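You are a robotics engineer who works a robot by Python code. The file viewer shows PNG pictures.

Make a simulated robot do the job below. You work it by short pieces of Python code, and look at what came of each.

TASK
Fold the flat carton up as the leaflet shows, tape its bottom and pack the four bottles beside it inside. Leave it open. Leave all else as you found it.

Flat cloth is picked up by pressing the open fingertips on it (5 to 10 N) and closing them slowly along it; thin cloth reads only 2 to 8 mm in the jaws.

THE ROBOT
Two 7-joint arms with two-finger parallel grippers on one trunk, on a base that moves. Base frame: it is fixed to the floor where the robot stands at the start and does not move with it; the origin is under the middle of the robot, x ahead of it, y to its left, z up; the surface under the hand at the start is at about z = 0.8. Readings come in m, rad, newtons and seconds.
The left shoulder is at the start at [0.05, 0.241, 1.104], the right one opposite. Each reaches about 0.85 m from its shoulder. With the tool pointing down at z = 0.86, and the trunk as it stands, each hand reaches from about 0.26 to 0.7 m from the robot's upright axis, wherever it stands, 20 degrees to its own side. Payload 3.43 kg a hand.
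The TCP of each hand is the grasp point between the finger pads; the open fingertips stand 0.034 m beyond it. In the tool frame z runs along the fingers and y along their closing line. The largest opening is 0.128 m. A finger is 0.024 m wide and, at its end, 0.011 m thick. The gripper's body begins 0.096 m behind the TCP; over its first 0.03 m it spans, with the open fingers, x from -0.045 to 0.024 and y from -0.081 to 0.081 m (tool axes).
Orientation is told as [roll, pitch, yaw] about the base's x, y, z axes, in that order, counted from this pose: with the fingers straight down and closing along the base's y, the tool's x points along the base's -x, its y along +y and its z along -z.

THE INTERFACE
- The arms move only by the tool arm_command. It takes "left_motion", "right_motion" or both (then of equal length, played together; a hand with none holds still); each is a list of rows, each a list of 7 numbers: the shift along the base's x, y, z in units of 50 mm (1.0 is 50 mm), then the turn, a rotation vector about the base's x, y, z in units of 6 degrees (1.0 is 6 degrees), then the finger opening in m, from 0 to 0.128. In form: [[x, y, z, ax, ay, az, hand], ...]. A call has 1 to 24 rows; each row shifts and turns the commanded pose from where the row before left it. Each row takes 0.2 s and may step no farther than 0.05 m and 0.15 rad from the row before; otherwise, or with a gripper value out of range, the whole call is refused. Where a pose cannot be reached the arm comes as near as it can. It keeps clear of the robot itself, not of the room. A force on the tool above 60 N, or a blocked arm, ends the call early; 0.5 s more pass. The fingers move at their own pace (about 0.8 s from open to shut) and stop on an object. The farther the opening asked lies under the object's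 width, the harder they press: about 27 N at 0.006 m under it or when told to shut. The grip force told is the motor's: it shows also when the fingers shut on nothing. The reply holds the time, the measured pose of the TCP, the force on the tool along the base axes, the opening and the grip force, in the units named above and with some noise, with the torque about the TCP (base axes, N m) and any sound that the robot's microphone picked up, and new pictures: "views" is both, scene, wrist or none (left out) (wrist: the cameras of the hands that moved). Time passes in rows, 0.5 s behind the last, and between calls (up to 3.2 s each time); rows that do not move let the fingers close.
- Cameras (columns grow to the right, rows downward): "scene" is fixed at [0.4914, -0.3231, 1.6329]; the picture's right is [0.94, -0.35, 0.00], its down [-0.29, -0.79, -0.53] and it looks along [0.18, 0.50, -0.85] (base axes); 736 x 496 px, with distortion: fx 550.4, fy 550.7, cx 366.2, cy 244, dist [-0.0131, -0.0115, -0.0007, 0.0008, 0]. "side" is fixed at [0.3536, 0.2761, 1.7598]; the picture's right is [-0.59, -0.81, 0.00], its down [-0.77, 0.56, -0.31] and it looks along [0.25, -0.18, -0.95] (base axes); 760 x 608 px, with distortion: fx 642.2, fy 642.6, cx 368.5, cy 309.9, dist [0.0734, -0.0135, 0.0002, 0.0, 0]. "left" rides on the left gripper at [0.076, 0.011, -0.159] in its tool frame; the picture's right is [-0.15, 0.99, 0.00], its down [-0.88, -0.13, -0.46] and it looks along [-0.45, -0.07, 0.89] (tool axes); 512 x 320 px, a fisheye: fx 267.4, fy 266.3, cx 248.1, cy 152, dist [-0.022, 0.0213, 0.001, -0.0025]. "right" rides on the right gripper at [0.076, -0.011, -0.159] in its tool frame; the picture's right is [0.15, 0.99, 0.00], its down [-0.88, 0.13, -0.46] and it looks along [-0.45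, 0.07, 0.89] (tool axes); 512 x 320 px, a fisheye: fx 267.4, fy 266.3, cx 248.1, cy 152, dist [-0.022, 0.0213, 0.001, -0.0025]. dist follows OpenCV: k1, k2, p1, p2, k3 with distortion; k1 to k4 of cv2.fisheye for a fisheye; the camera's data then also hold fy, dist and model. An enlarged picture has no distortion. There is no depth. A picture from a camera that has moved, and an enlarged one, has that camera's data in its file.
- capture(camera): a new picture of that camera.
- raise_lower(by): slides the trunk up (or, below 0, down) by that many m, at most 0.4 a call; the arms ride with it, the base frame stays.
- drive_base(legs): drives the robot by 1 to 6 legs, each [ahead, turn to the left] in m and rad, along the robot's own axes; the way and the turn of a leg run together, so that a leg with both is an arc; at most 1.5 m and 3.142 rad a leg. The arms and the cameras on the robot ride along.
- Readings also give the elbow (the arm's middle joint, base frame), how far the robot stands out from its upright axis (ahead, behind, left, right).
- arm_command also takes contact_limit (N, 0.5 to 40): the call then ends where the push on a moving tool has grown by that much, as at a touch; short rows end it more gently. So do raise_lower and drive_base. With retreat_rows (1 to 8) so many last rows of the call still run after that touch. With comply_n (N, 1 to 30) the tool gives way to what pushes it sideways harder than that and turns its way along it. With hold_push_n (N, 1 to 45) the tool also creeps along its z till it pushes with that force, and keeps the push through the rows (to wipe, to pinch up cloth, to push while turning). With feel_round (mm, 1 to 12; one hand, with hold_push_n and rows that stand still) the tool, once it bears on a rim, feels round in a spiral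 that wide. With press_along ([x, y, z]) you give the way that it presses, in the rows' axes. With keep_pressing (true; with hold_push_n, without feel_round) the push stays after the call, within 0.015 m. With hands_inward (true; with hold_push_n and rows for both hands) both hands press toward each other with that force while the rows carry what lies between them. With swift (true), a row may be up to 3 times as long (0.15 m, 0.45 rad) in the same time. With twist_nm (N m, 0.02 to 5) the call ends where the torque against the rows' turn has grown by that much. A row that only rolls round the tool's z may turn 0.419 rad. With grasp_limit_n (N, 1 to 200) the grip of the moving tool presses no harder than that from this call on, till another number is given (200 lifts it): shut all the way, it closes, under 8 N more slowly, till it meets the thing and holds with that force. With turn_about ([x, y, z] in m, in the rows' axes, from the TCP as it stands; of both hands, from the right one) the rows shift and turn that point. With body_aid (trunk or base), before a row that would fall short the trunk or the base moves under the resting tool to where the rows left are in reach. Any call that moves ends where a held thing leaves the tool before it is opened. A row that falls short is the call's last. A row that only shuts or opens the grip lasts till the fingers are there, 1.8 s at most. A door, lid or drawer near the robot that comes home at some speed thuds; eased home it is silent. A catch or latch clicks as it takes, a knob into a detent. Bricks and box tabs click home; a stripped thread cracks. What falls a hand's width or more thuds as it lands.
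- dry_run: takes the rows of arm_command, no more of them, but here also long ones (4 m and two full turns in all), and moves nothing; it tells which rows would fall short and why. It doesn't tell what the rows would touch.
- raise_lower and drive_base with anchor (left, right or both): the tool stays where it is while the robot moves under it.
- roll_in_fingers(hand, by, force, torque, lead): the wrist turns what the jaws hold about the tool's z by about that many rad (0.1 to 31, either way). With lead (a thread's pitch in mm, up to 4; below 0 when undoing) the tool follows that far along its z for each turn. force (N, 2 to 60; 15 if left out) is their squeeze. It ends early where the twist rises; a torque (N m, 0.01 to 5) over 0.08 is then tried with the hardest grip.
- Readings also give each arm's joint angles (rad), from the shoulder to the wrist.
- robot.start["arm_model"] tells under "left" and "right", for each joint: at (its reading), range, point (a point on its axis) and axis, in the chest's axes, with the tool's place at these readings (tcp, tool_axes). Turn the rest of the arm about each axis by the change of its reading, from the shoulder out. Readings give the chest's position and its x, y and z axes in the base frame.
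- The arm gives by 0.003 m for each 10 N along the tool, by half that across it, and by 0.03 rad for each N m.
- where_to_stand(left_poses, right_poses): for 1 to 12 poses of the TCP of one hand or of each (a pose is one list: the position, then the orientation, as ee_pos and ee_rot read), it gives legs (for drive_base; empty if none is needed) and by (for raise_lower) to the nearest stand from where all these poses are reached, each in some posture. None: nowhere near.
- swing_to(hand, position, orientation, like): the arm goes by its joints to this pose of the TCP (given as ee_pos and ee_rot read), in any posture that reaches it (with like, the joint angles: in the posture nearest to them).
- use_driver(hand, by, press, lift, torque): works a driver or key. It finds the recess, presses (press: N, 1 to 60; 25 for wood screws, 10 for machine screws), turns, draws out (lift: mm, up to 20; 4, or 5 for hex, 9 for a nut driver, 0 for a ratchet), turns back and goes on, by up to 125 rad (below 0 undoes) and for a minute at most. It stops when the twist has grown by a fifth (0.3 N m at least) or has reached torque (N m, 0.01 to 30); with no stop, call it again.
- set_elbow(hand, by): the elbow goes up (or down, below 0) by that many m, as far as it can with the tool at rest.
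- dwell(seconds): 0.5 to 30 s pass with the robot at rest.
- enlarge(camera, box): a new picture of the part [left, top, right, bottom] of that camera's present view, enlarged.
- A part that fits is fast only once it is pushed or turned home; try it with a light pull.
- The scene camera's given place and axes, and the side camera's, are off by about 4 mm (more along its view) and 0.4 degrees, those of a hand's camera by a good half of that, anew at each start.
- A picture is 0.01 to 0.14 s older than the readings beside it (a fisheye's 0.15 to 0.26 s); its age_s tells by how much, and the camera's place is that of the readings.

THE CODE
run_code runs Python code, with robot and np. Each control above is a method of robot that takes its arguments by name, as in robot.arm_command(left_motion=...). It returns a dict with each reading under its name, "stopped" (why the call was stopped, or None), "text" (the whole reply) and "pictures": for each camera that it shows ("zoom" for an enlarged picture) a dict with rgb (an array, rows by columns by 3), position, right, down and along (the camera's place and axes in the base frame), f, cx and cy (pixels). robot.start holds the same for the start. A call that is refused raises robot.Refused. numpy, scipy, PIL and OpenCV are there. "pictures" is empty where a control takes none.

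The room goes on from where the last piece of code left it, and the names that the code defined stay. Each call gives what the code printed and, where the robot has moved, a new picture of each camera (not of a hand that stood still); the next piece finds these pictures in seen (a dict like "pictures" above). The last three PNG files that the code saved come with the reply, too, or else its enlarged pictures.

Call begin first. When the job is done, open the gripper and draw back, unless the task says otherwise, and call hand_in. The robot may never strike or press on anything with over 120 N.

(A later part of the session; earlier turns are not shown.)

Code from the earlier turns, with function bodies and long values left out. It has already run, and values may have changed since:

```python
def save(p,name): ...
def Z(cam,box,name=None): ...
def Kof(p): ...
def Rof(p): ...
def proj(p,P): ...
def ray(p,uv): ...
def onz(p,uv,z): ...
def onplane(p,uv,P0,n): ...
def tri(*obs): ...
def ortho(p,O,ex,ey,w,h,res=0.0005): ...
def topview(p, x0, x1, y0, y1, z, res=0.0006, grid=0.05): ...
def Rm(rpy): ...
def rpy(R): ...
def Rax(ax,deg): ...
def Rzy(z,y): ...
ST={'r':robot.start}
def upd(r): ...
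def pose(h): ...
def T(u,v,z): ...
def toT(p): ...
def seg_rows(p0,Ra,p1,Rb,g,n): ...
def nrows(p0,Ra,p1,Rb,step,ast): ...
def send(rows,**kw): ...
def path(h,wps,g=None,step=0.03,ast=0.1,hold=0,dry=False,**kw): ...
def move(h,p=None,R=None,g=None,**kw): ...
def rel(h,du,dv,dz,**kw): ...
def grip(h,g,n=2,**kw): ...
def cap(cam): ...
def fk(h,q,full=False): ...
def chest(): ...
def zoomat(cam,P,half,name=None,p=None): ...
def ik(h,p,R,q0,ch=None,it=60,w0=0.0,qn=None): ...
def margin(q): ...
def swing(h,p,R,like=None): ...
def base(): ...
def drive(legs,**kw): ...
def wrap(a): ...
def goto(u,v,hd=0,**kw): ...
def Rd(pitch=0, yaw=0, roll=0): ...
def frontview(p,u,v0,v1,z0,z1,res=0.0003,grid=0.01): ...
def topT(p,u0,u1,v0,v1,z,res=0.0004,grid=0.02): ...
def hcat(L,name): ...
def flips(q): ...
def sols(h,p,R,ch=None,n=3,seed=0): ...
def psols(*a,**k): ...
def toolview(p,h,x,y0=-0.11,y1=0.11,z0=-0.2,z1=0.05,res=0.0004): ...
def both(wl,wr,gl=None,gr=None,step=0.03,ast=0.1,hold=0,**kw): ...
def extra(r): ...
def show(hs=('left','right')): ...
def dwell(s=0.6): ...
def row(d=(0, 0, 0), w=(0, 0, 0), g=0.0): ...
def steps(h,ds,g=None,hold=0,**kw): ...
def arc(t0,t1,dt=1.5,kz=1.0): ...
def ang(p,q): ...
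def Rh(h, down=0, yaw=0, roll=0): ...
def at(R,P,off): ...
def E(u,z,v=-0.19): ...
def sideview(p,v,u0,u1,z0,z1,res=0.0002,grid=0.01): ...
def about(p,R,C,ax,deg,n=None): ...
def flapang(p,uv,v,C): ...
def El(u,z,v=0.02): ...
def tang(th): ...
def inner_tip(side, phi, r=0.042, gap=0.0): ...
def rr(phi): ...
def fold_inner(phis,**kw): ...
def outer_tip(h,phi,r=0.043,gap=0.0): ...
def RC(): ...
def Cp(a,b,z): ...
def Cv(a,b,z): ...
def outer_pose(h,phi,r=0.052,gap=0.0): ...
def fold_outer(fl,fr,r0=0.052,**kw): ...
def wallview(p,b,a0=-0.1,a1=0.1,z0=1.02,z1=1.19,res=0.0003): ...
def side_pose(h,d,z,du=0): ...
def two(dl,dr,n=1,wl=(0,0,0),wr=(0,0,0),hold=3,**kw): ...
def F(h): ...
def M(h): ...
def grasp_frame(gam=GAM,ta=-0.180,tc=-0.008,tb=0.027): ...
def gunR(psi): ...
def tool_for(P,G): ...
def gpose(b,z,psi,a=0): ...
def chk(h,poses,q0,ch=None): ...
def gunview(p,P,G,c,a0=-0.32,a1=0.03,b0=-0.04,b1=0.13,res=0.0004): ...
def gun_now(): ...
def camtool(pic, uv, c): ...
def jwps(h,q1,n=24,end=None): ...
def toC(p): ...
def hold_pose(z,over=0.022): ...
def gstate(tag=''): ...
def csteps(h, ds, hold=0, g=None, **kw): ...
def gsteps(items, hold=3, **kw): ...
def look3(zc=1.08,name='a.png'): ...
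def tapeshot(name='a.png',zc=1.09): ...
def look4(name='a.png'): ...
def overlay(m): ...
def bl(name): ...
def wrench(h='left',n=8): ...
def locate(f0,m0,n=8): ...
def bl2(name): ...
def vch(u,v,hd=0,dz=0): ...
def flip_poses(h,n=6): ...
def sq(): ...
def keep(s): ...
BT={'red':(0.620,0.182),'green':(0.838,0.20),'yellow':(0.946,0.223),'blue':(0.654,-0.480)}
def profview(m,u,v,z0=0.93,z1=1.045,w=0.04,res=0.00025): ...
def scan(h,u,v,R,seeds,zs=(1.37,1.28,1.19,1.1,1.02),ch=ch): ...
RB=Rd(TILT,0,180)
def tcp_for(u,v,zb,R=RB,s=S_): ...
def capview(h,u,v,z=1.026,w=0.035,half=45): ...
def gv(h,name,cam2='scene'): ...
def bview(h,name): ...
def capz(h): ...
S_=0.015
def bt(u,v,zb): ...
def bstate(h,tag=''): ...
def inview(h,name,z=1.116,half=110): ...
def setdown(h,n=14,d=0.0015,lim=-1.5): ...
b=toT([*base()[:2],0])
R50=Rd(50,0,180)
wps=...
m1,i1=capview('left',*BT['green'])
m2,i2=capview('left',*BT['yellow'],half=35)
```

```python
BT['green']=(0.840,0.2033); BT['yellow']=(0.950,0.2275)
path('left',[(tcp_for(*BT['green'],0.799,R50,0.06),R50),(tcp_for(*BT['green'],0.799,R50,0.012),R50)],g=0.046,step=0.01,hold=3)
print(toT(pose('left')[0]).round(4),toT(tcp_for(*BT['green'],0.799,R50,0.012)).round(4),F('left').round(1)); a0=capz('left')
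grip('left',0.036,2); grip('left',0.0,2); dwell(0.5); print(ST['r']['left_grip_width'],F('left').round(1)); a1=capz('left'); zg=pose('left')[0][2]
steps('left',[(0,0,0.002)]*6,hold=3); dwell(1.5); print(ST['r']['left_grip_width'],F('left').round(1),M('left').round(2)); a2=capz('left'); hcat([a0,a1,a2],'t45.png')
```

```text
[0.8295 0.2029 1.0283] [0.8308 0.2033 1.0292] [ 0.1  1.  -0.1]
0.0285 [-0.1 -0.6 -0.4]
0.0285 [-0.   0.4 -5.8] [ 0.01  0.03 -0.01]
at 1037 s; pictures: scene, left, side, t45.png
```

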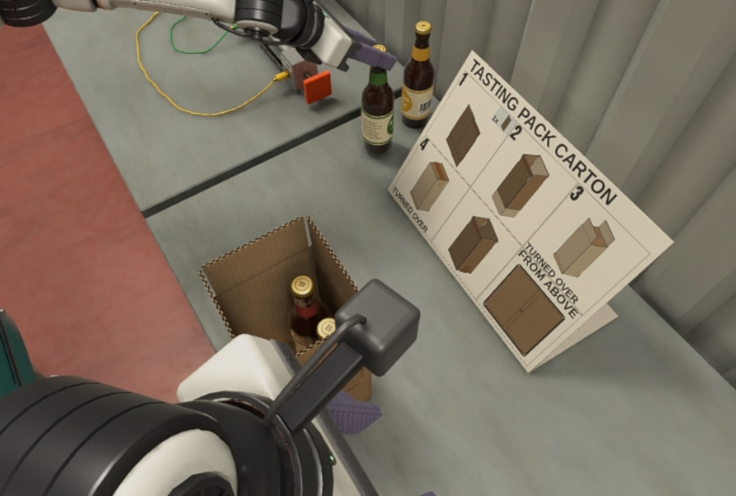

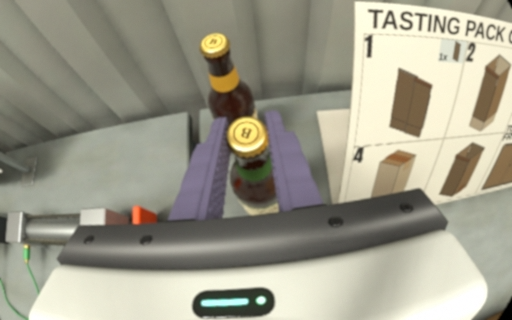

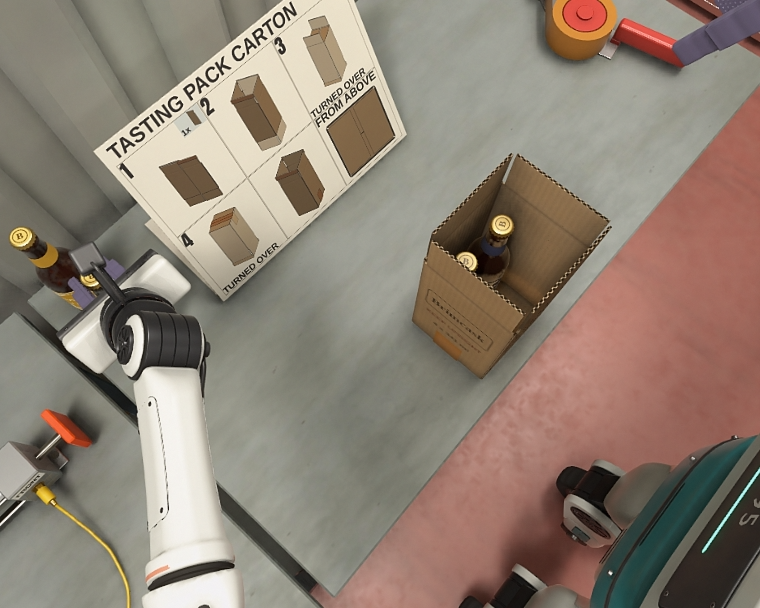

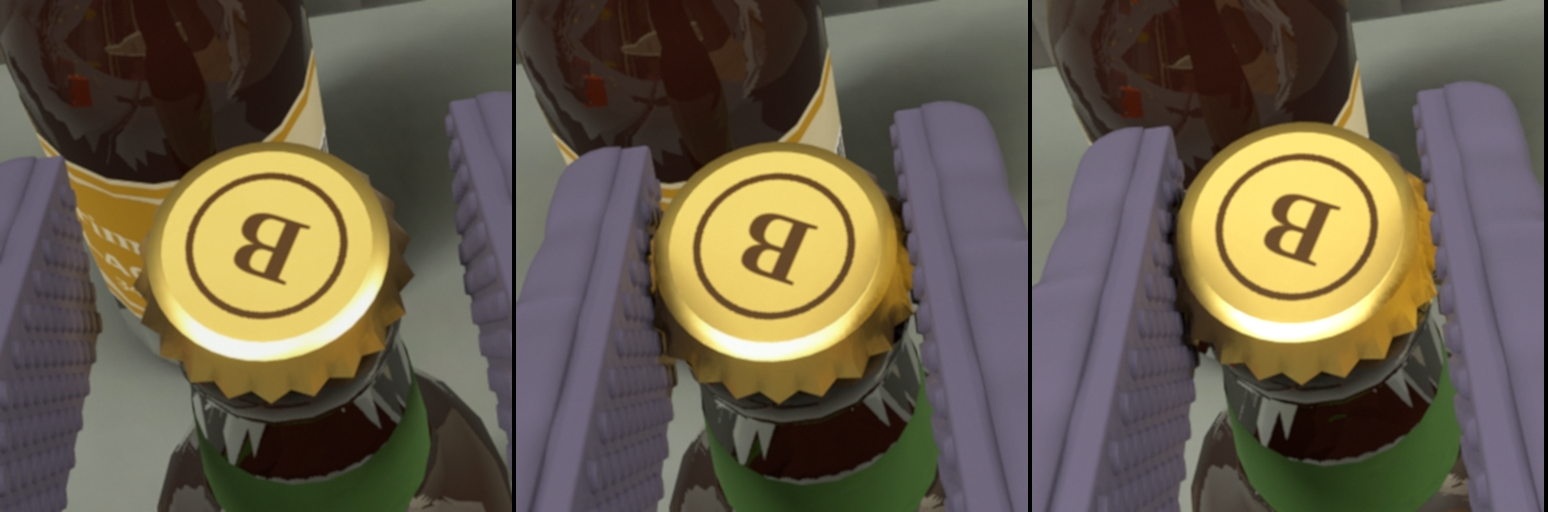

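```python
def carry(h,R,s,pts,zg,**kw):
    wps=[(np.array([*tcp_for(u,v,0.8,R,s)[:2],zg+dz]),R) for u,v,dz in pts]
    return path(h,wps,**kw)
pts=[(0.83,0.203,0.018),(0.70,0.19,0.018),(0.635,0.07,0.018),(0.635,0.07,0.006)]
carry('left',R50,0.012,pts,zg,dry=True)
carry('left',R50,0.012,pts,zg,step=0.012,hold=4)
def putdown(h,lim=-1.5):
    for k in range(12):
        steps(h,[(0,0,-0.0012)],hold=3); f=F(h); print(toT(pose(h)[0]).round(4),f.round(1))
        if f[2]>lim: return True
if putdown('left'):
    p,R=pose('left'); BT['green']=tuple(toT(p+0.012*R[:,2])[:2]); print(BT['green'])
    grip('left',0.036,3); grip('left',0.055,2); print(F('left').round(1))
    steps('left',[(-0.004,0,0.012)]*8,hold=2)
```

```text
every row is in reach
[0.6257 0.0704 1.0337] [ 0.1 -0.3 -5.6]
[0.6257 0.0706 1.0329] [-0.6 -0.4 -4.9]
[0.626  0.0694 1.0322] [ 0.6 -0.  -5.1]
[0.6258 0.0714 1.0311] [ 0.2 -0.8 -5.1]
[0.6265 0.0699 1.0291] [-0.5  0.8 -5.5]
[0.6258 0.0708 1.0277] [ 0.1  0.7 -5.2]
[0.627  0.0699 1.0284] [ 0.1  1.1 -0.6]
(np.float64(0.6361769270909079), np.float64(0.07001173593590779))
[0.6 0.1 0.4]
at 1055 s; pictures: scene, left, side
```

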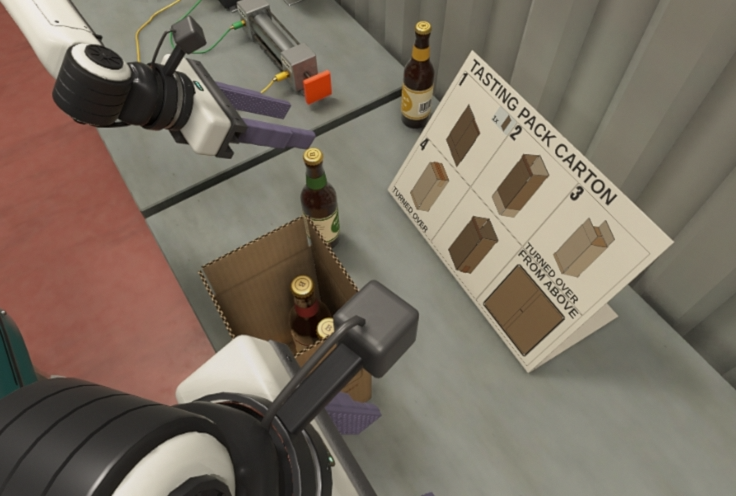

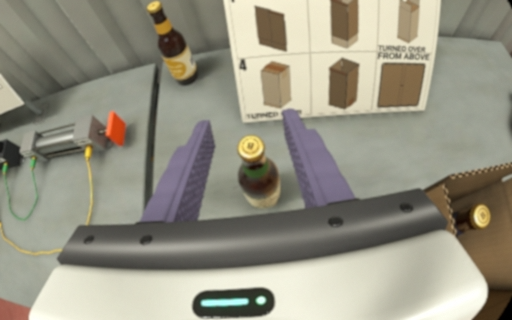

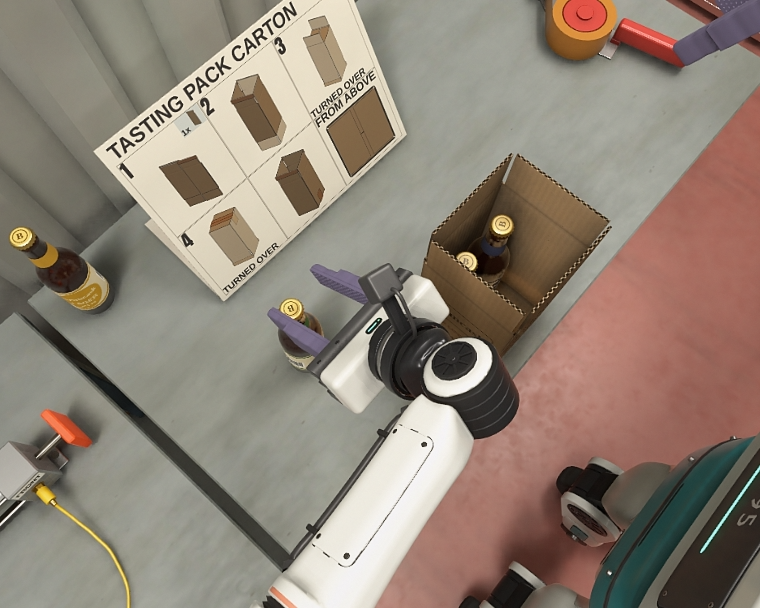

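```python
move('left',T(0.64,0.23,1.2),Rd(55,0,180),step=0.02,hold=1)
r=upd(robot.raise_lower(by=-0.12)); print(chest()[0],toT(pose('left')[0]),toT(pose('right')[0]))
q0=np.array(ST['r']['left_joint angles'])
for tilt in (70,74,78,82):
    R=Rd(tilt,0,180)
    ps=[(tcp_for(*BT['yellow'],0.799,R,s),R) for s in (0.2,0.1,0.05,0.016)]
    print(tilt); chk('left',ps,q0); path('left',ps,dry=True)
```

```text
[ 0.0529 -0.0024  1.1077] [0.6382 0.2307 1.079 ] [ 0.4542 -0.3708  1.141 ]
70
   [ 1.72  0.81 -1.58  1.65 -2.52  0.94  1.17] m 0.34 e 0.0001 elb [0.33 0.44 1.14] wr [0.54 0.23 1.17]
   [ 1.67  0.57 -1.65  1.15 -2.47  0.67  1.08] m 0.40 e 0.0001 elb [0.37 0.38 1.13] wr [0.63 0.23 1.14]
   [ 1.64  0.38 -1.71  0.78 -2.29  0.5   0.93] m 0.57 e 0.0001 elb [0.4  0.32 1.13] wr [0.68 0.23 1.12]
   [ 1.57  0.07 -1.57  0.15 -1.78  0.36  0.21] m 0.11 e 0.0003 elb [0.41 0.23 1.11] wr [0.71 0.23 1.11]
every row is in reach
74
   [ 1.62  0.84 -1.53  1.71 -2.69  0.93  1.26] m 0.17 e 0.0002 elb [0.32 0.44 1.12] wr [0.53 0.23 1.14]
   [ 1.59  0.59 -1.58  1.2  -2.66  0.67  1.19] m 0.20 e 0.0002 elb [0.37 0.38 1.11] wr [0.63 0.23 1.11]
   [ 1.6   0.41 -1.67  0.84 -2.53  0.48  1.11] m 0.33 e 0.0000 elb [0.39 0.33 1.11] wr [0.68 0.23 1.1 ]
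   [ 1.57  0.19 -1.73  0.38 -2.12  0.29  0.73] m 0.35 e 0.0001 elb [0.41 0.27 1.1 ] wr [0.71 0.23 1.09]
every row is in reach
78
   [ 2.04  0.81 -2.12  1.73 -2.72  0.8   1.65] m 0.14 e 0.0287 elb [0.31 0.44 1.2 ] wr [0.53 0.24 1.13]
   [ 1.56  0.61 -1.61  1.24 -2.84  0.65  1.36] m 0.02 e 0.0002 elb [0.37 0.39 1.1 ] wr [0.62 0.23 1.09]
   [ 1.52  0.43 -1.56  0.88 -2.78  0.47  1.24] m 0.08 e 0.0000 elb [0.39 0.34 1.09] wr [0.67 0.23 1.08]
   [ 1.54  0.23 -1.7   0.46 -2.52  0.26  1.1 ] m 0.34 e 0.0001 elb [0.41 0.28 1.1 ] wr [0.7  0.23 1.07]
every row is in reach
82
   [ 2.    0.9  -1.73  1.68 -2.12  0.89  0.97] m 0.74 e 0.1352 elb [0.29 0.46 1.19] wr [0.51 0.26 1.24]
   [ 1.7   0.56 -1.78  1.06 -2.42  0.45  1.1 ] m 0.44 e 0.0603 elb [0.37 0.38 1.14] wr [0.65 0.26 1.12]
   [ 1.61  0.35 -1.78  0.64 -2.42  0.3   1.07] m 0.44 e 0.0401 elb [0.4  0.31 1.12] wr [0.69 0.25 1.09]
   [ 1.57  0.16 -2.01  0.35 -2.68  0.16  1.55] m 0.18 e 0.0080 elb [0.41 0.26 1.1 ] wr [0.71 0.23 1.06]
left hand would fall short: row 5 (row 5: joint 5 at its end (1 is at the shoulder); short by 0.021 m and 0.087 rad; another posture of the arm reaches the last pose; with body_aid the robot looks for a place from which the rows are in reach)
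at 1059 s; pictures: scene, right, left, side
```

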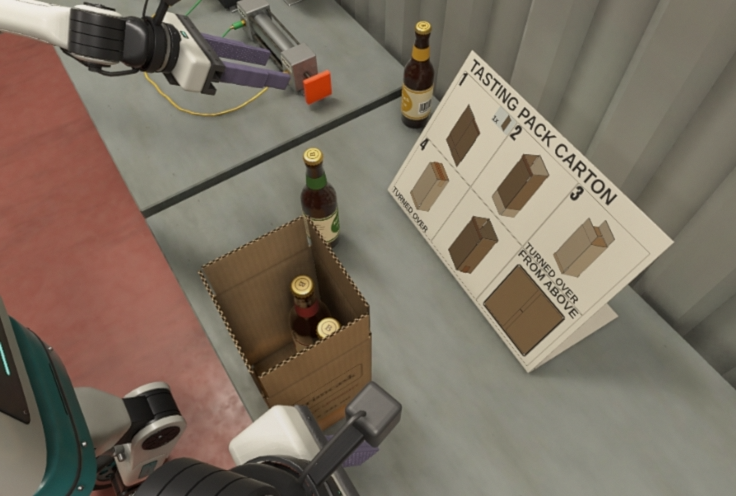

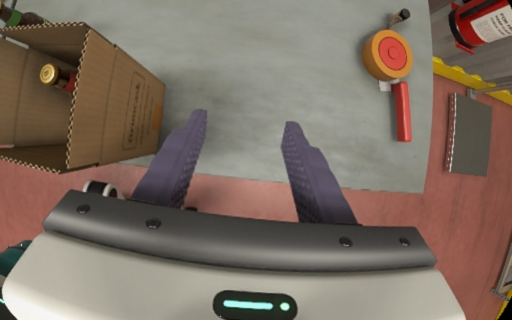

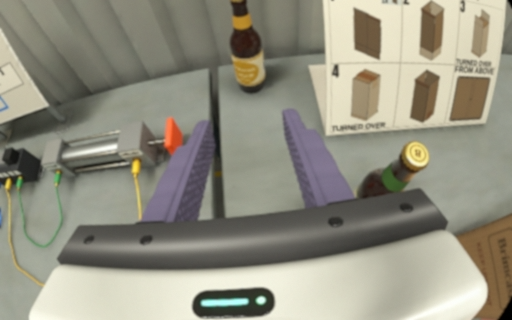

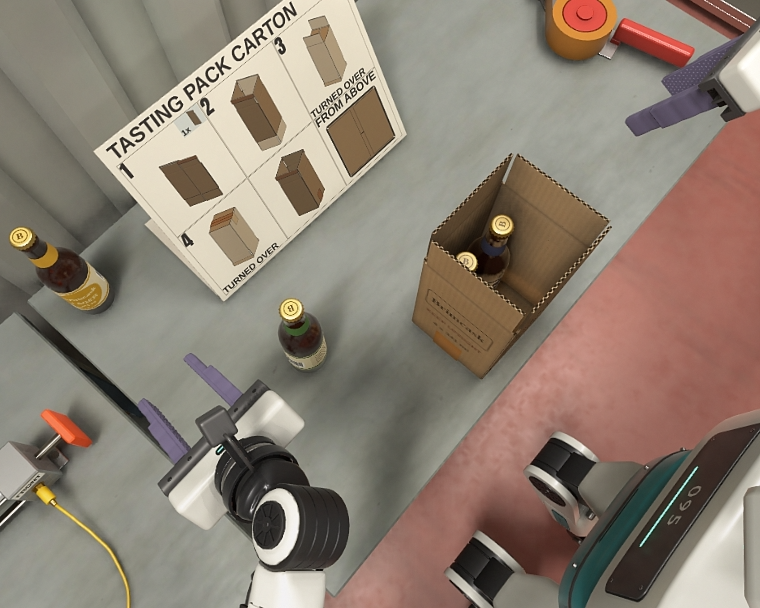

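```python
R74=Rd(74,0,180)
ps=[(tcp_for(*BT['yellow'],0.799,R74,s),R74) for s in (0.2,0.07)]
path('left',ps,step=0.015,ast=0.05,hold=3); print(np.round(ST['r']['left_joint angles'],2),toT(pose('left')[0]),toT(ps[-1][0]))
back=[(tcp_for(*BT['yellow'],0.799,R74,0.016),R74),(tcp_for(0.945,0.2275,0.815,R74,0.016),R74),(tcp_for(0.68,0.215,0.815,R74,0.016),R74),(tcp_for(0.68,0.215,0.797,R74,0.016),R74)]
path('left',back,dry=True)
m2,i2=capview('left',*BT['yellow']); hcat([m2['rgb'],i2],'t46.png')
```

```text
[ 1.65  0.48 -1.76  0.99 -2.6   0.52  1.26] [0.8832 0.2268 1.0412] [0.8827 0.2275 1.0408]
left hand would fall short: row 13 (row 13: joint 5 at its end (1 is at the shoulder); short by 0.007 m and 0.0 rad; another posture of the arm reaches the last pose; with body_aid the robot looks for a place from which the rows are in reach)
at 1063 s; pictures: scene, left, side, t46.png
```

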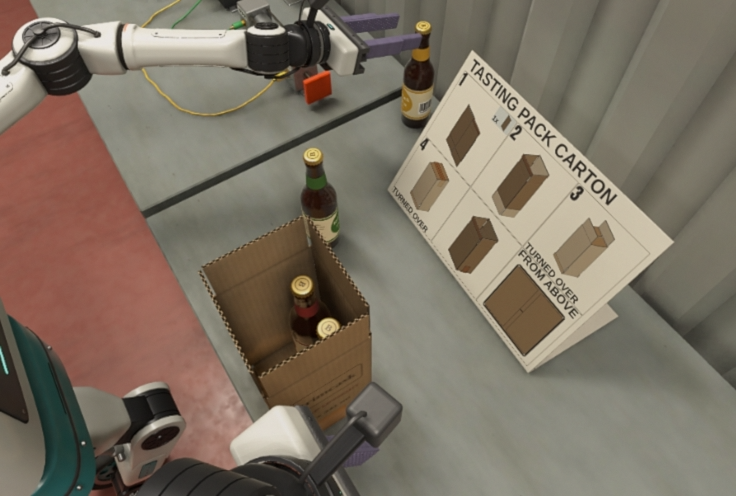

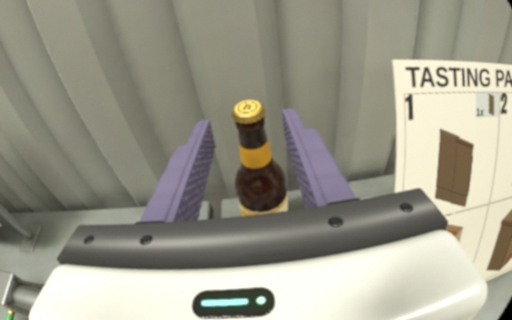

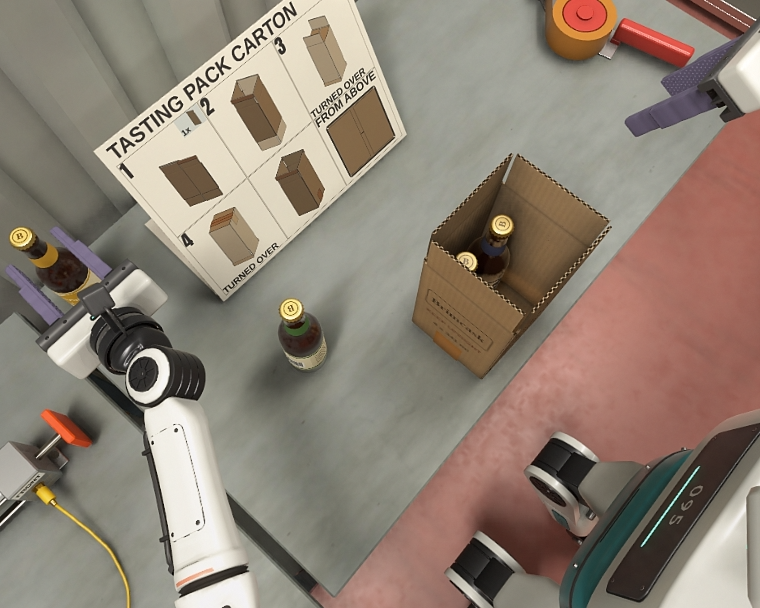

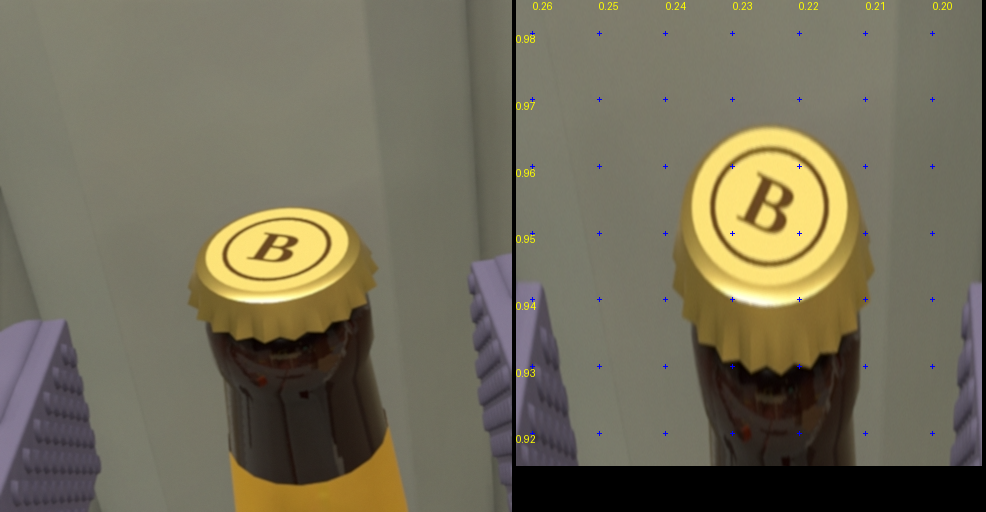

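```python
BT['yellow']=(0.951,0.2262)
for u,v,yaw in ((0.73,0.215,0),(0.70,0.215,0),(0.70,0.215,-15),(0.68,0.215,-25)):
    Ry=Rd(74,yaw,180)
    back=[(tcp_for(*BT['yellow'],0.799,R74,0.016),R74),(tcp_for(0.945,0.2262,0.815,R74,0.016),R74),(tcp_for(u,v,0.815,Ry,0.016),Ry),(tcp_for(u,v,0.797,Ry,0.016),Ry)]
    print(u,v,yaw); path('left',back,dry=True)
ch=vch(0.045,-0.146,0,0.008); chk('left',[(tcp_for(0.73,0.215,0.801,RB,0.015),RB),(tcp_for(0.73,0.215,0.86,RB,0.015),RB)],[1.6,1.05,-1.53,1.71,-1.81,1.3,0.68],ch)
```

```text
0.73 0.215 0
every row is in reach
0.7 0.215 0
left hand would fall short: row 13 (row 13: joint 5 at its end (1 is at the shoulder); short by 0.004 m and 0.0 rad; another posture of the arm reaches the last pose; with body_aid the robot looks for a place from which the rows are in reach)
0.7 0.215 -15
every row is in reach
0.68 0.215 -25
every row is in reach
   [ 1.59  0.75 -1.54  1.05 -1.71  1.23  0.33] m 0.78 e 0.0000 elb [0.34 0.29 1.24] wr [0.63 0.21 1.25]
   [ 1.71  0.72 -1.56  1.01 -1.66  1.32  0.3 ] m 0.69 e 0.0000 elb [0.34 0.28 1.27] wr [0.63 0.21 1.31]
at 1063 s; pictures: scene, side
```

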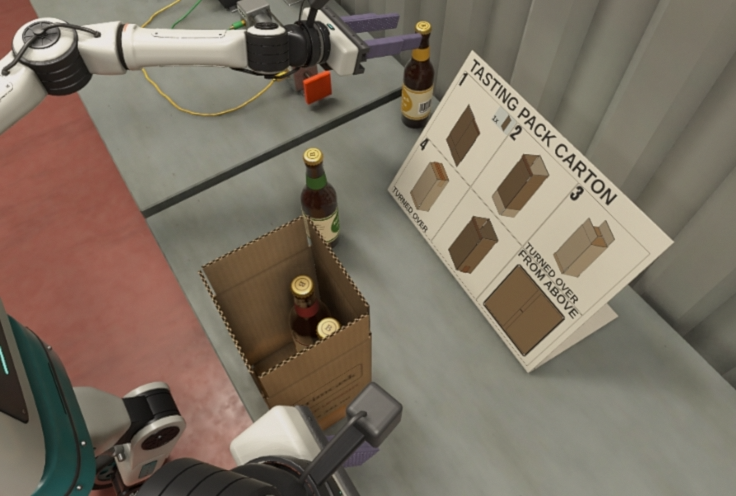

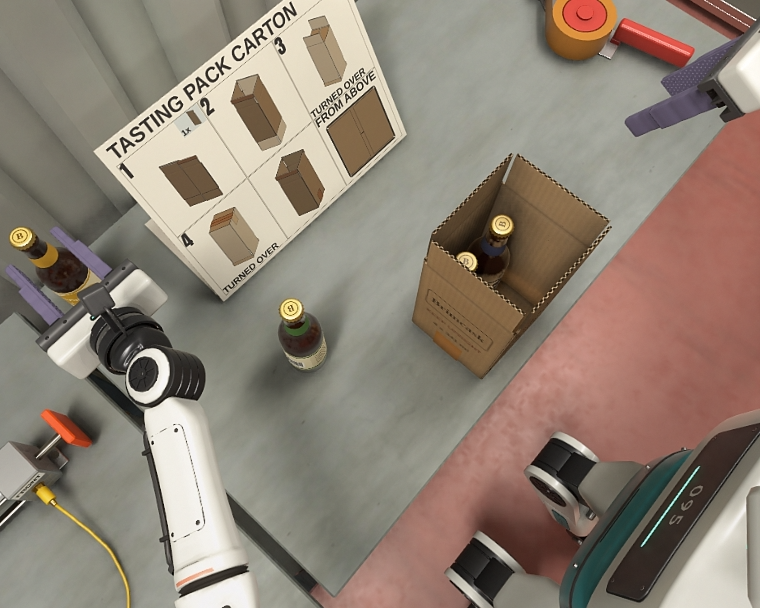

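```python
path('left',[(tcp_for(*BT['yellow'],0.798,R74,0.05),R74),(tcp_for(*BT['yellow'],0.798,R74,0.016),R74)],g=0.046,step=0.006,hold=4)
print(toT(pose('left')[0]).round(4),toT(tcp_for(*BT['yellow'],0.798,R74,0.016)).round(4),F('left').round(1),np.round(ST['r']['left_joint angles'],2)); gv('left','t47.png')
```

```text
[0.9359 0.2268 1.0241] [0.9356 0.2262 1.0249] [-0.3  0.1 -1.5] [ 1.57  0.15 -1.76  0.31 -1.99  0.27  0.62]
at 1066 s; pictures: scene, left, side, t47.png
```

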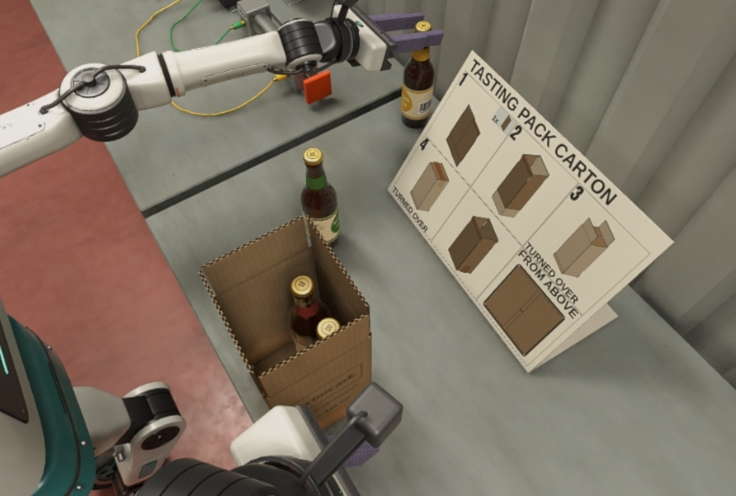

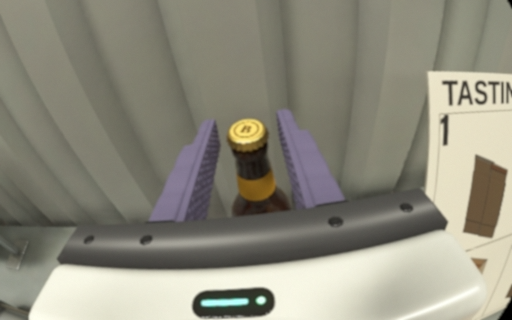

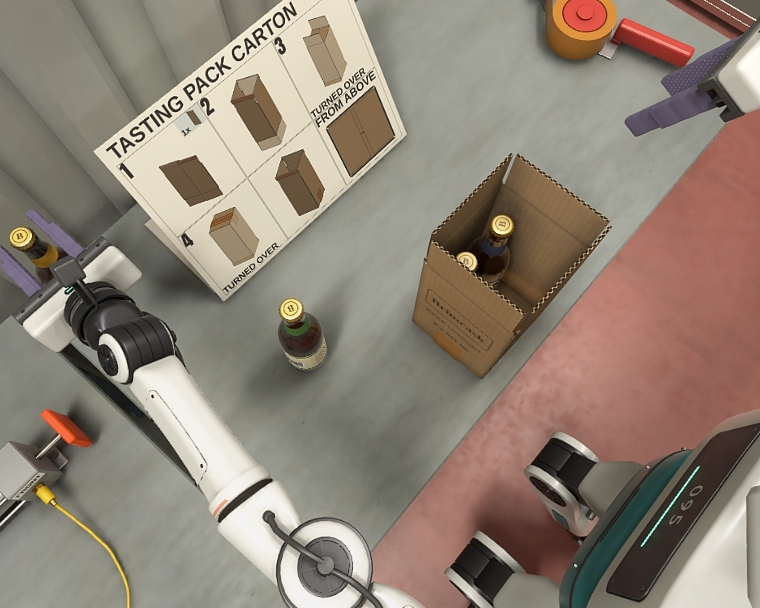

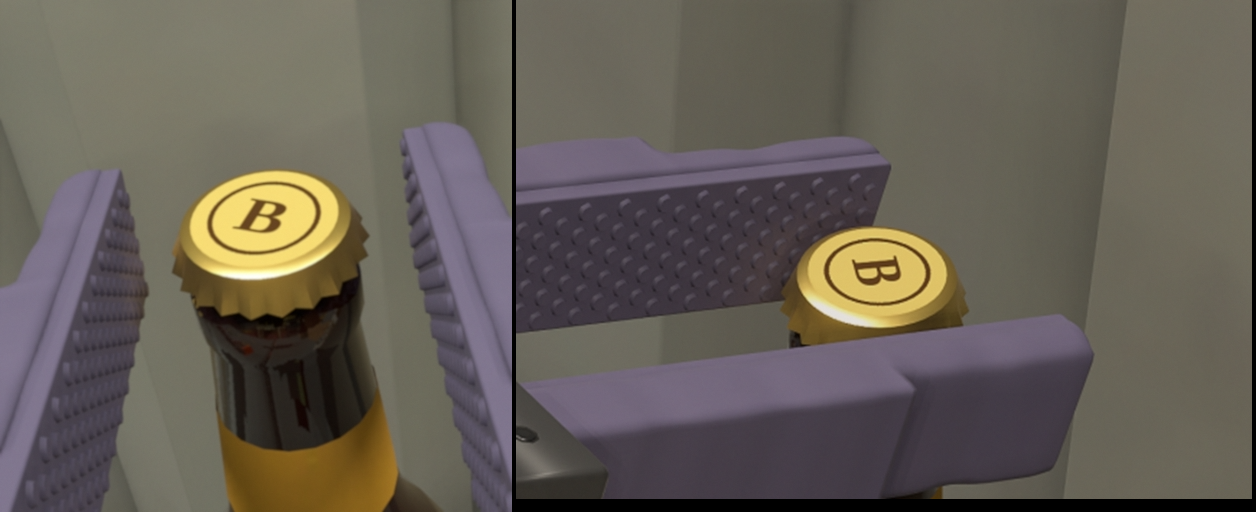

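```python
grip('left',0.036,2); grip('left',0.0,2); dwell(0.5); print(ST['r']['left_grip_width'],F('left').round(1)); a1=capz('left'); zg=pose('left')[0][2]
steps('left',[(-0.0005,0,0.002)]*7,hold=3); r=dwell(1.5); w1=ST['r']['left_grip_width']; print(w1,F('left').round(1),M('left').round(2),toT(pose('left')[0])); a2=capz('left')
Ry=Rd(74,-25,180)
if F('left')[2]<-4 and w1>0.026:
    def yw(u,v,dz,R): return (np.array([*tcp_for(u,v,0.8,R,0.016)[:2],zg+dz]),R)
    path('left',[yw(0.92,0.226,0.018,R74),yw(0.68,0.215,0.018,Ry),yw(0.68,0.215,0.007,Ry)],step=0.008,ast=0.03,hold=4)
    print(F('left').round(1),np.round(ST['r']['left_joint angles'],2))
a3=capz('left'); hcat([a1,a2,a3],'t48.png')
```

```text
0.0276 [ 0.7 -0.8  0.3]
0.0276 [-0.5  0.2 -5.5] [-0.05  0.07 -0.02] [0.9316 0.2257 1.0388]
[ 0.  -0.4 -5.8] [ 1.77  1.2  -1.86  1.96 -2.62  0.35  1.14]
at 1081 s; pictures: scene, left, side, t48.png
```

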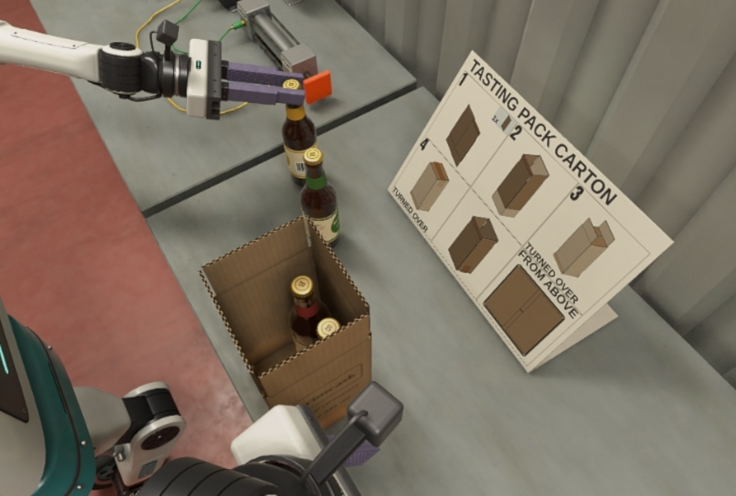

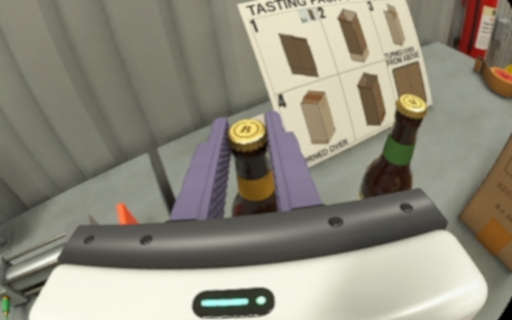

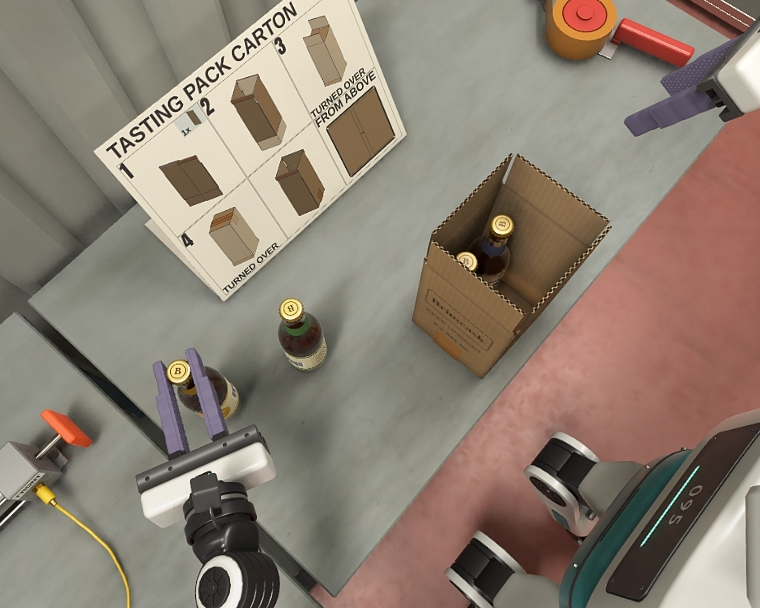

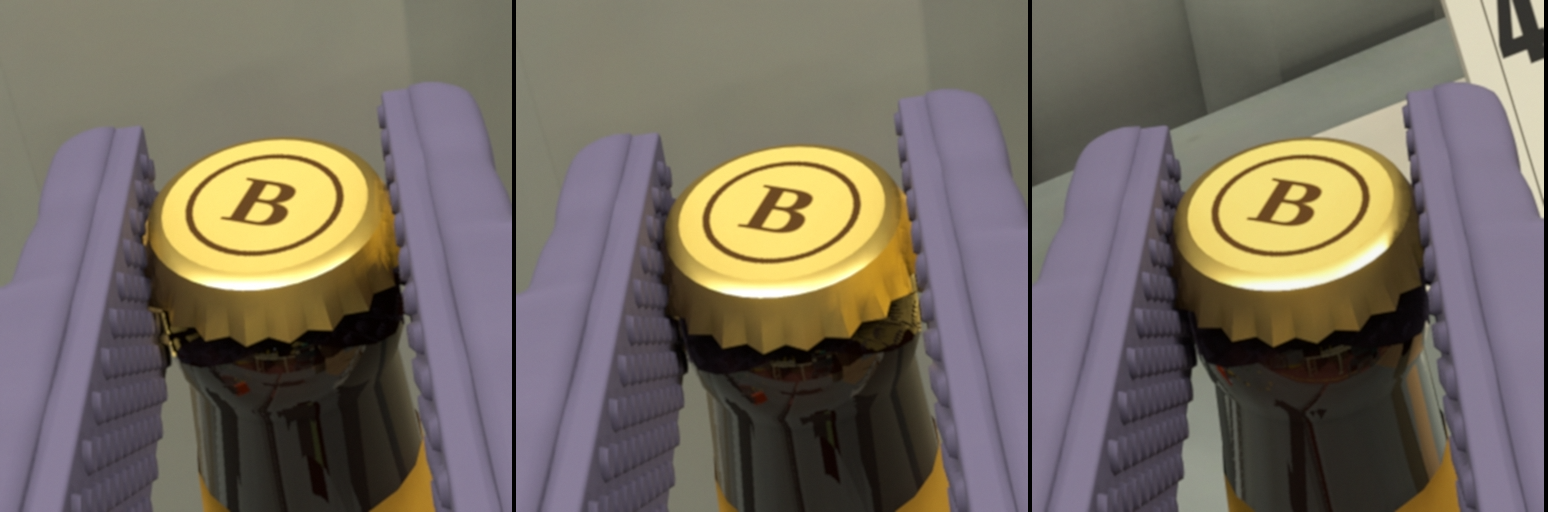

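```python
if putdown('left'):
    p,R=pose('left'); BT['yellow']=tuple(toT(p+0.016*R[:,2])[:2]); print(BT['yellow'])
    grip('left',0.036,3); grip('left',0.055,2); print(F('left').round(1))
    steps('left',[(0,0,0.008)]*4,hold=1)
    r=upd(robot.raise_lower(by=0.12)); print(r['trunk travel left (down, up)'],toT(pose('left')[0]))
    path('left',[(T(0.60,0.24,1.2),Rd(45,-10,180)),(T(0.54,0.26,1.21),RB)],step=0.02,ast=0.07,hold=2); print(np.round(ST['r']['left_joint angles'],2))
```

```text
[0.6685 0.2213 1.0286] [ 0.8  0.1 -5.3]
[0.6691 0.2211 1.0276] [ 0.1  1.  -6.1]
[0.6691 0.2208 1.0259] [ 0.6  0.3 -5.6]
[0.6685 0.2211 1.0262] [ 0.3  1.  -6.1]
[0.6682 0.2222 1.0248] [-0.3  0.2 -4.9]
[0.668  0.2227 1.0245] [ 0.1 -0.3 -1.9]
[0.6668 0.221  1.0253] [ 0.8 -0.8  2.6]
(np.float64(0.6807259388204173), np.float64(0.2144804891782815))
[-0.1 -0.5  0.6]
[-0.401, 0.0] [0.6683 0.2202 1.172 ]
[ 2.34  0.98 -1.88  1.86 -1.39  1.5   0.84]
at 1098 s; pictures: scene, right, left, side
```

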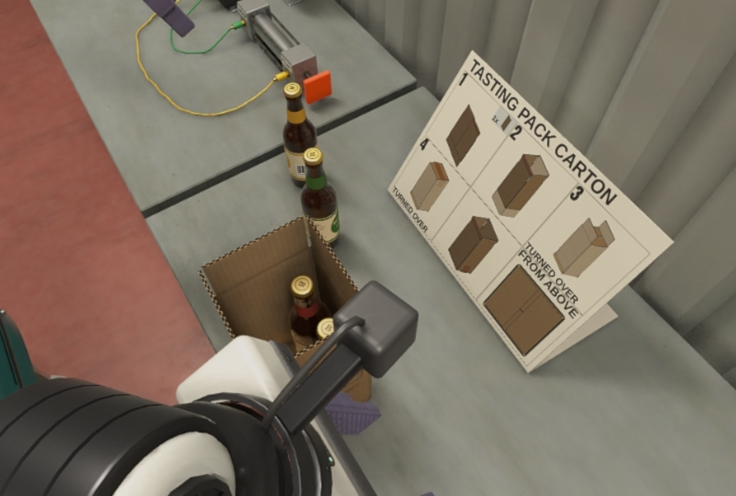

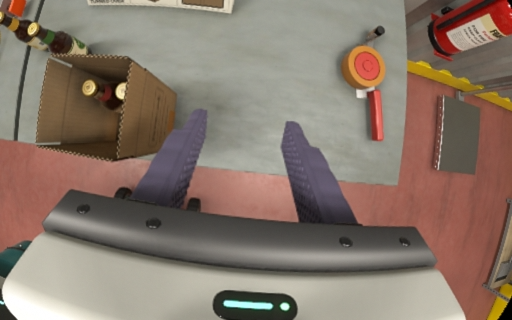

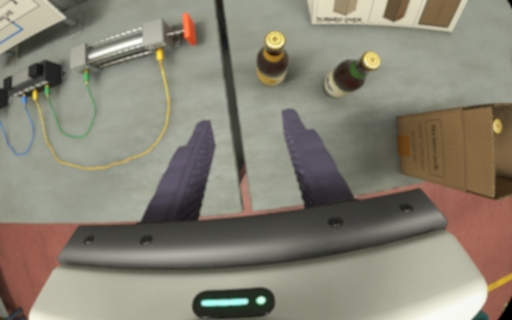

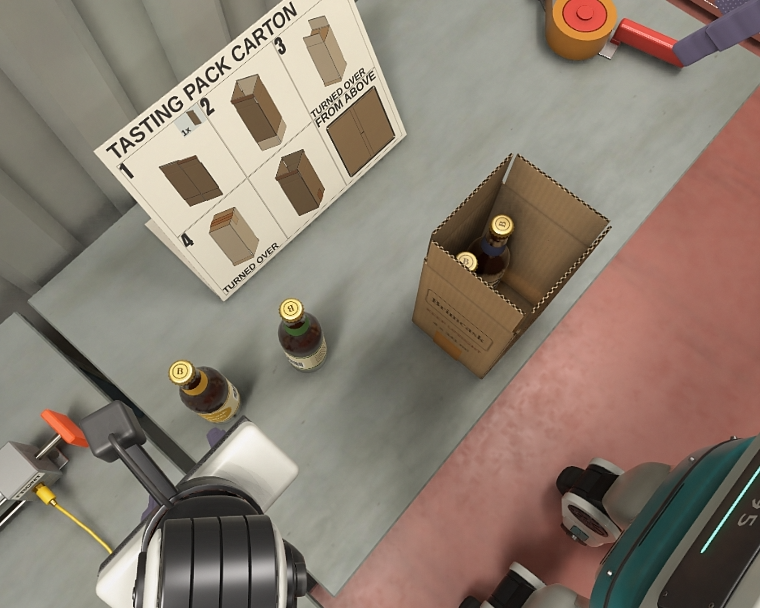

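```python
drive([[-0.45,0]])
goto(-0.15,-0.150,0)
b=toT([*base()[:2],0]); drive([[0.035-b[0],0]])
q0=np.array(ST['r']['left_joint angles'])
for tilt in (17,20):
    R=Rd(tilt,0,180); print(tilt)
    ps=[(tcp_for(u,v,z,R,0.015),R) for u,v,z in ((0.681,0.2145,0.86),(0.681,0.2145,0.801),(0.636,0.07,0.801),(0.56,0.06,0.98),(0.47,0.01,1.13),(0.451,-0.11,1.133),(0.45,-0.18,1.133),(0.45,-0.18,0.808))]
    chk('left',ps,q0); path('left',ps[2:7],dry=True,step=0.045)
```

```text
base T [-0.3998 -0.0134] head -0.1 None
base T [-0.1489 -0.1503] head -0.6 None
base T [ 0.0375 -0.1537] head -0.4 None
17
   [ 1.78  0.78 -1.64  1.09 -1.57  1.43  0.32] m 0.58 e 0.0000 elb [0.32 0.29 1.28] wr [0.61 0.21 1.32]
   [ 1.64  0.81 -1.59  1.14 -1.64  1.34  0.35] m 0.66 e 0.0000 elb [0.32 0.3  1.25] wr [0.61 0.21 1.26]
   [ 1.69  0.7  -1.65  1.49 -1.69  1.37  0.82] m 0.64 e 0.0000 elb [0.34 0.27 1.26] wr [0.56 0.07 1.26]
   [ 2.16  0.73 -1.71  1.61 -1.36  1.62  0.88] m 0.39 e 0.0000 elb [0.29 0.28 1.36] wr [0.49 0.06 1.44]
   [ 2.53  0.55 -1.71  1.46 -1.03  1.84  0.95] m 0.17 e 0.0001 elb [0.25 0.23 1.45] wr [0.4  0.01 1.59]
   [ 2.53  0.25 -1.66  1.33 -0.96  1.79  1.12] m 0.21 e 0.0001 elb [0.27 0.14 1.48] wr [ 0.38 -0.11  1.6 ]
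   [ 2.52  0.04 -1.65  1.13 -0.95  1.79  1.15] m 0.22 e 0.0001 elb [0.27 0.08 1.48] wr [ 0.38 -0.18  1.6 ]
   [ 1.94  0.15 -1.79  1.87 -1.56  1.35  1.71] m 0.55 e 0.0000 elb [0.38 0.11 1.34] wr [ 0.38 -0.18  1.27]
every row is in reach
20
   [ 1.77  0.83 -1.62  1.18 -1.61  1.38  0.36] m 0.62 e 0.0000 elb [0.31 0.3  1.28] wr [0.6  0.21 1.32]
   [ 1.62  0.85 -1.57  1.22 -1.68  1.3   0.39] m 0.71 e 0.0000 elb [0.31 0.31 1.24] wr [0.6  0.21 1.26]
   [ 1.68  0.73 -1.64  1.55 -1.75  1.34  0.86] m 0.66 e 0.0000 elb [0.33 0.28 1.26] wr [0.55 0.07 1.26]
   [ 2.15  0.76 -1.69  1.67 -1.4   1.6   0.91] m 0.41 e 0.0000 elb [0.29 0.29 1.36] wr [0.47 0.06 1.44]
   [ 2.52  0.58 -1.68  1.52 -1.08  1.82  0.98] m 0.19 e 0.0001 elb [0.25 0.24 1.45] wr [0.38 0.01 1.59]
   [ 2.53  0.27 -1.64  1.38 -1.01  1.77  1.16] m 0.23 e 0.0001 elb [0.26 0.15 1.48] wr [ 0.37 -0.11  1.59]
   [ 2.52  0.06 -1.63  1.2  -1.    1.77  1.18] m 0.24 e 0.0001 elb [0.27 0.08 1.48] wr [ 0.36 -0.18  1.59]
   [ 1.95  0.15 -1.8   1.91 -1.62  1.36  1.77] m 0.55 e 0.0000 elb [0.38 0.11 1.34] wr [ 0.36 -0.18  1.27]
every row is in reach
at 1108 s; pictures: scene, right, left, side
```

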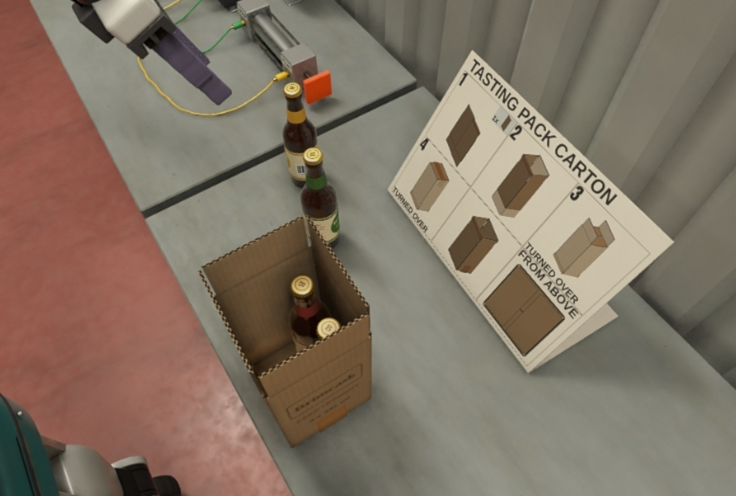

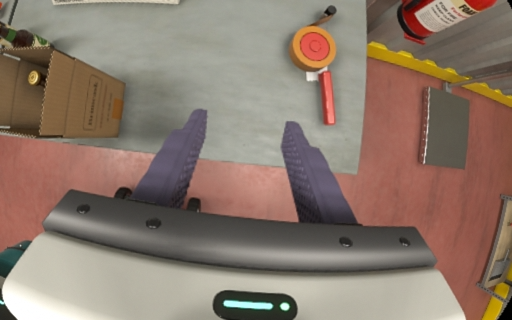

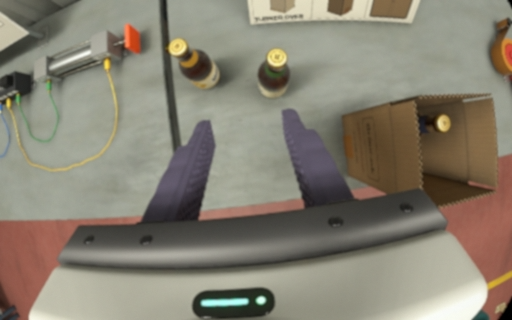

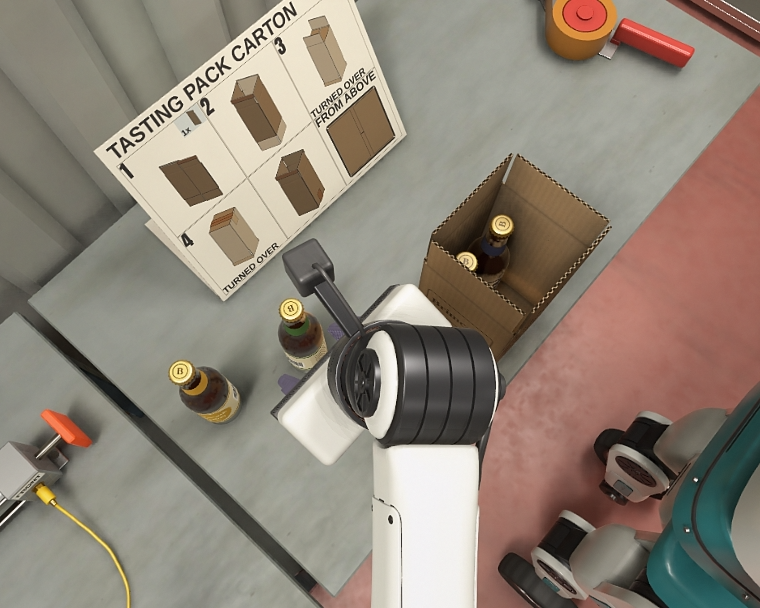

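```python
RB=Rd(16,0,180)
def bt(u,v,zb): return (tcp_for(u,v,zb,RB,S_),RB)
path('left',[(tcp_for(*BT['green'],0.801,RB,0.14),RB),(tcp_for(*BT['green'],0.801,RB,0.07),RB)],g=0.046,step=0.015,hold=3)
m1,i1=capview('left',*BT['green']); i1.save('t49.png')
path('left',[bt(0.63,0.07,0.86),bt(0.56,0.06,0.98),bt(0.47,-0.005,1.133),bt(0.45,-0.175,1.133),bt(0.45,-0.178,0.95)],dry=True,step=0.048)
```

```text
every row is in reach
at 1111 s; pictures: scene, left, side, t49.png
```

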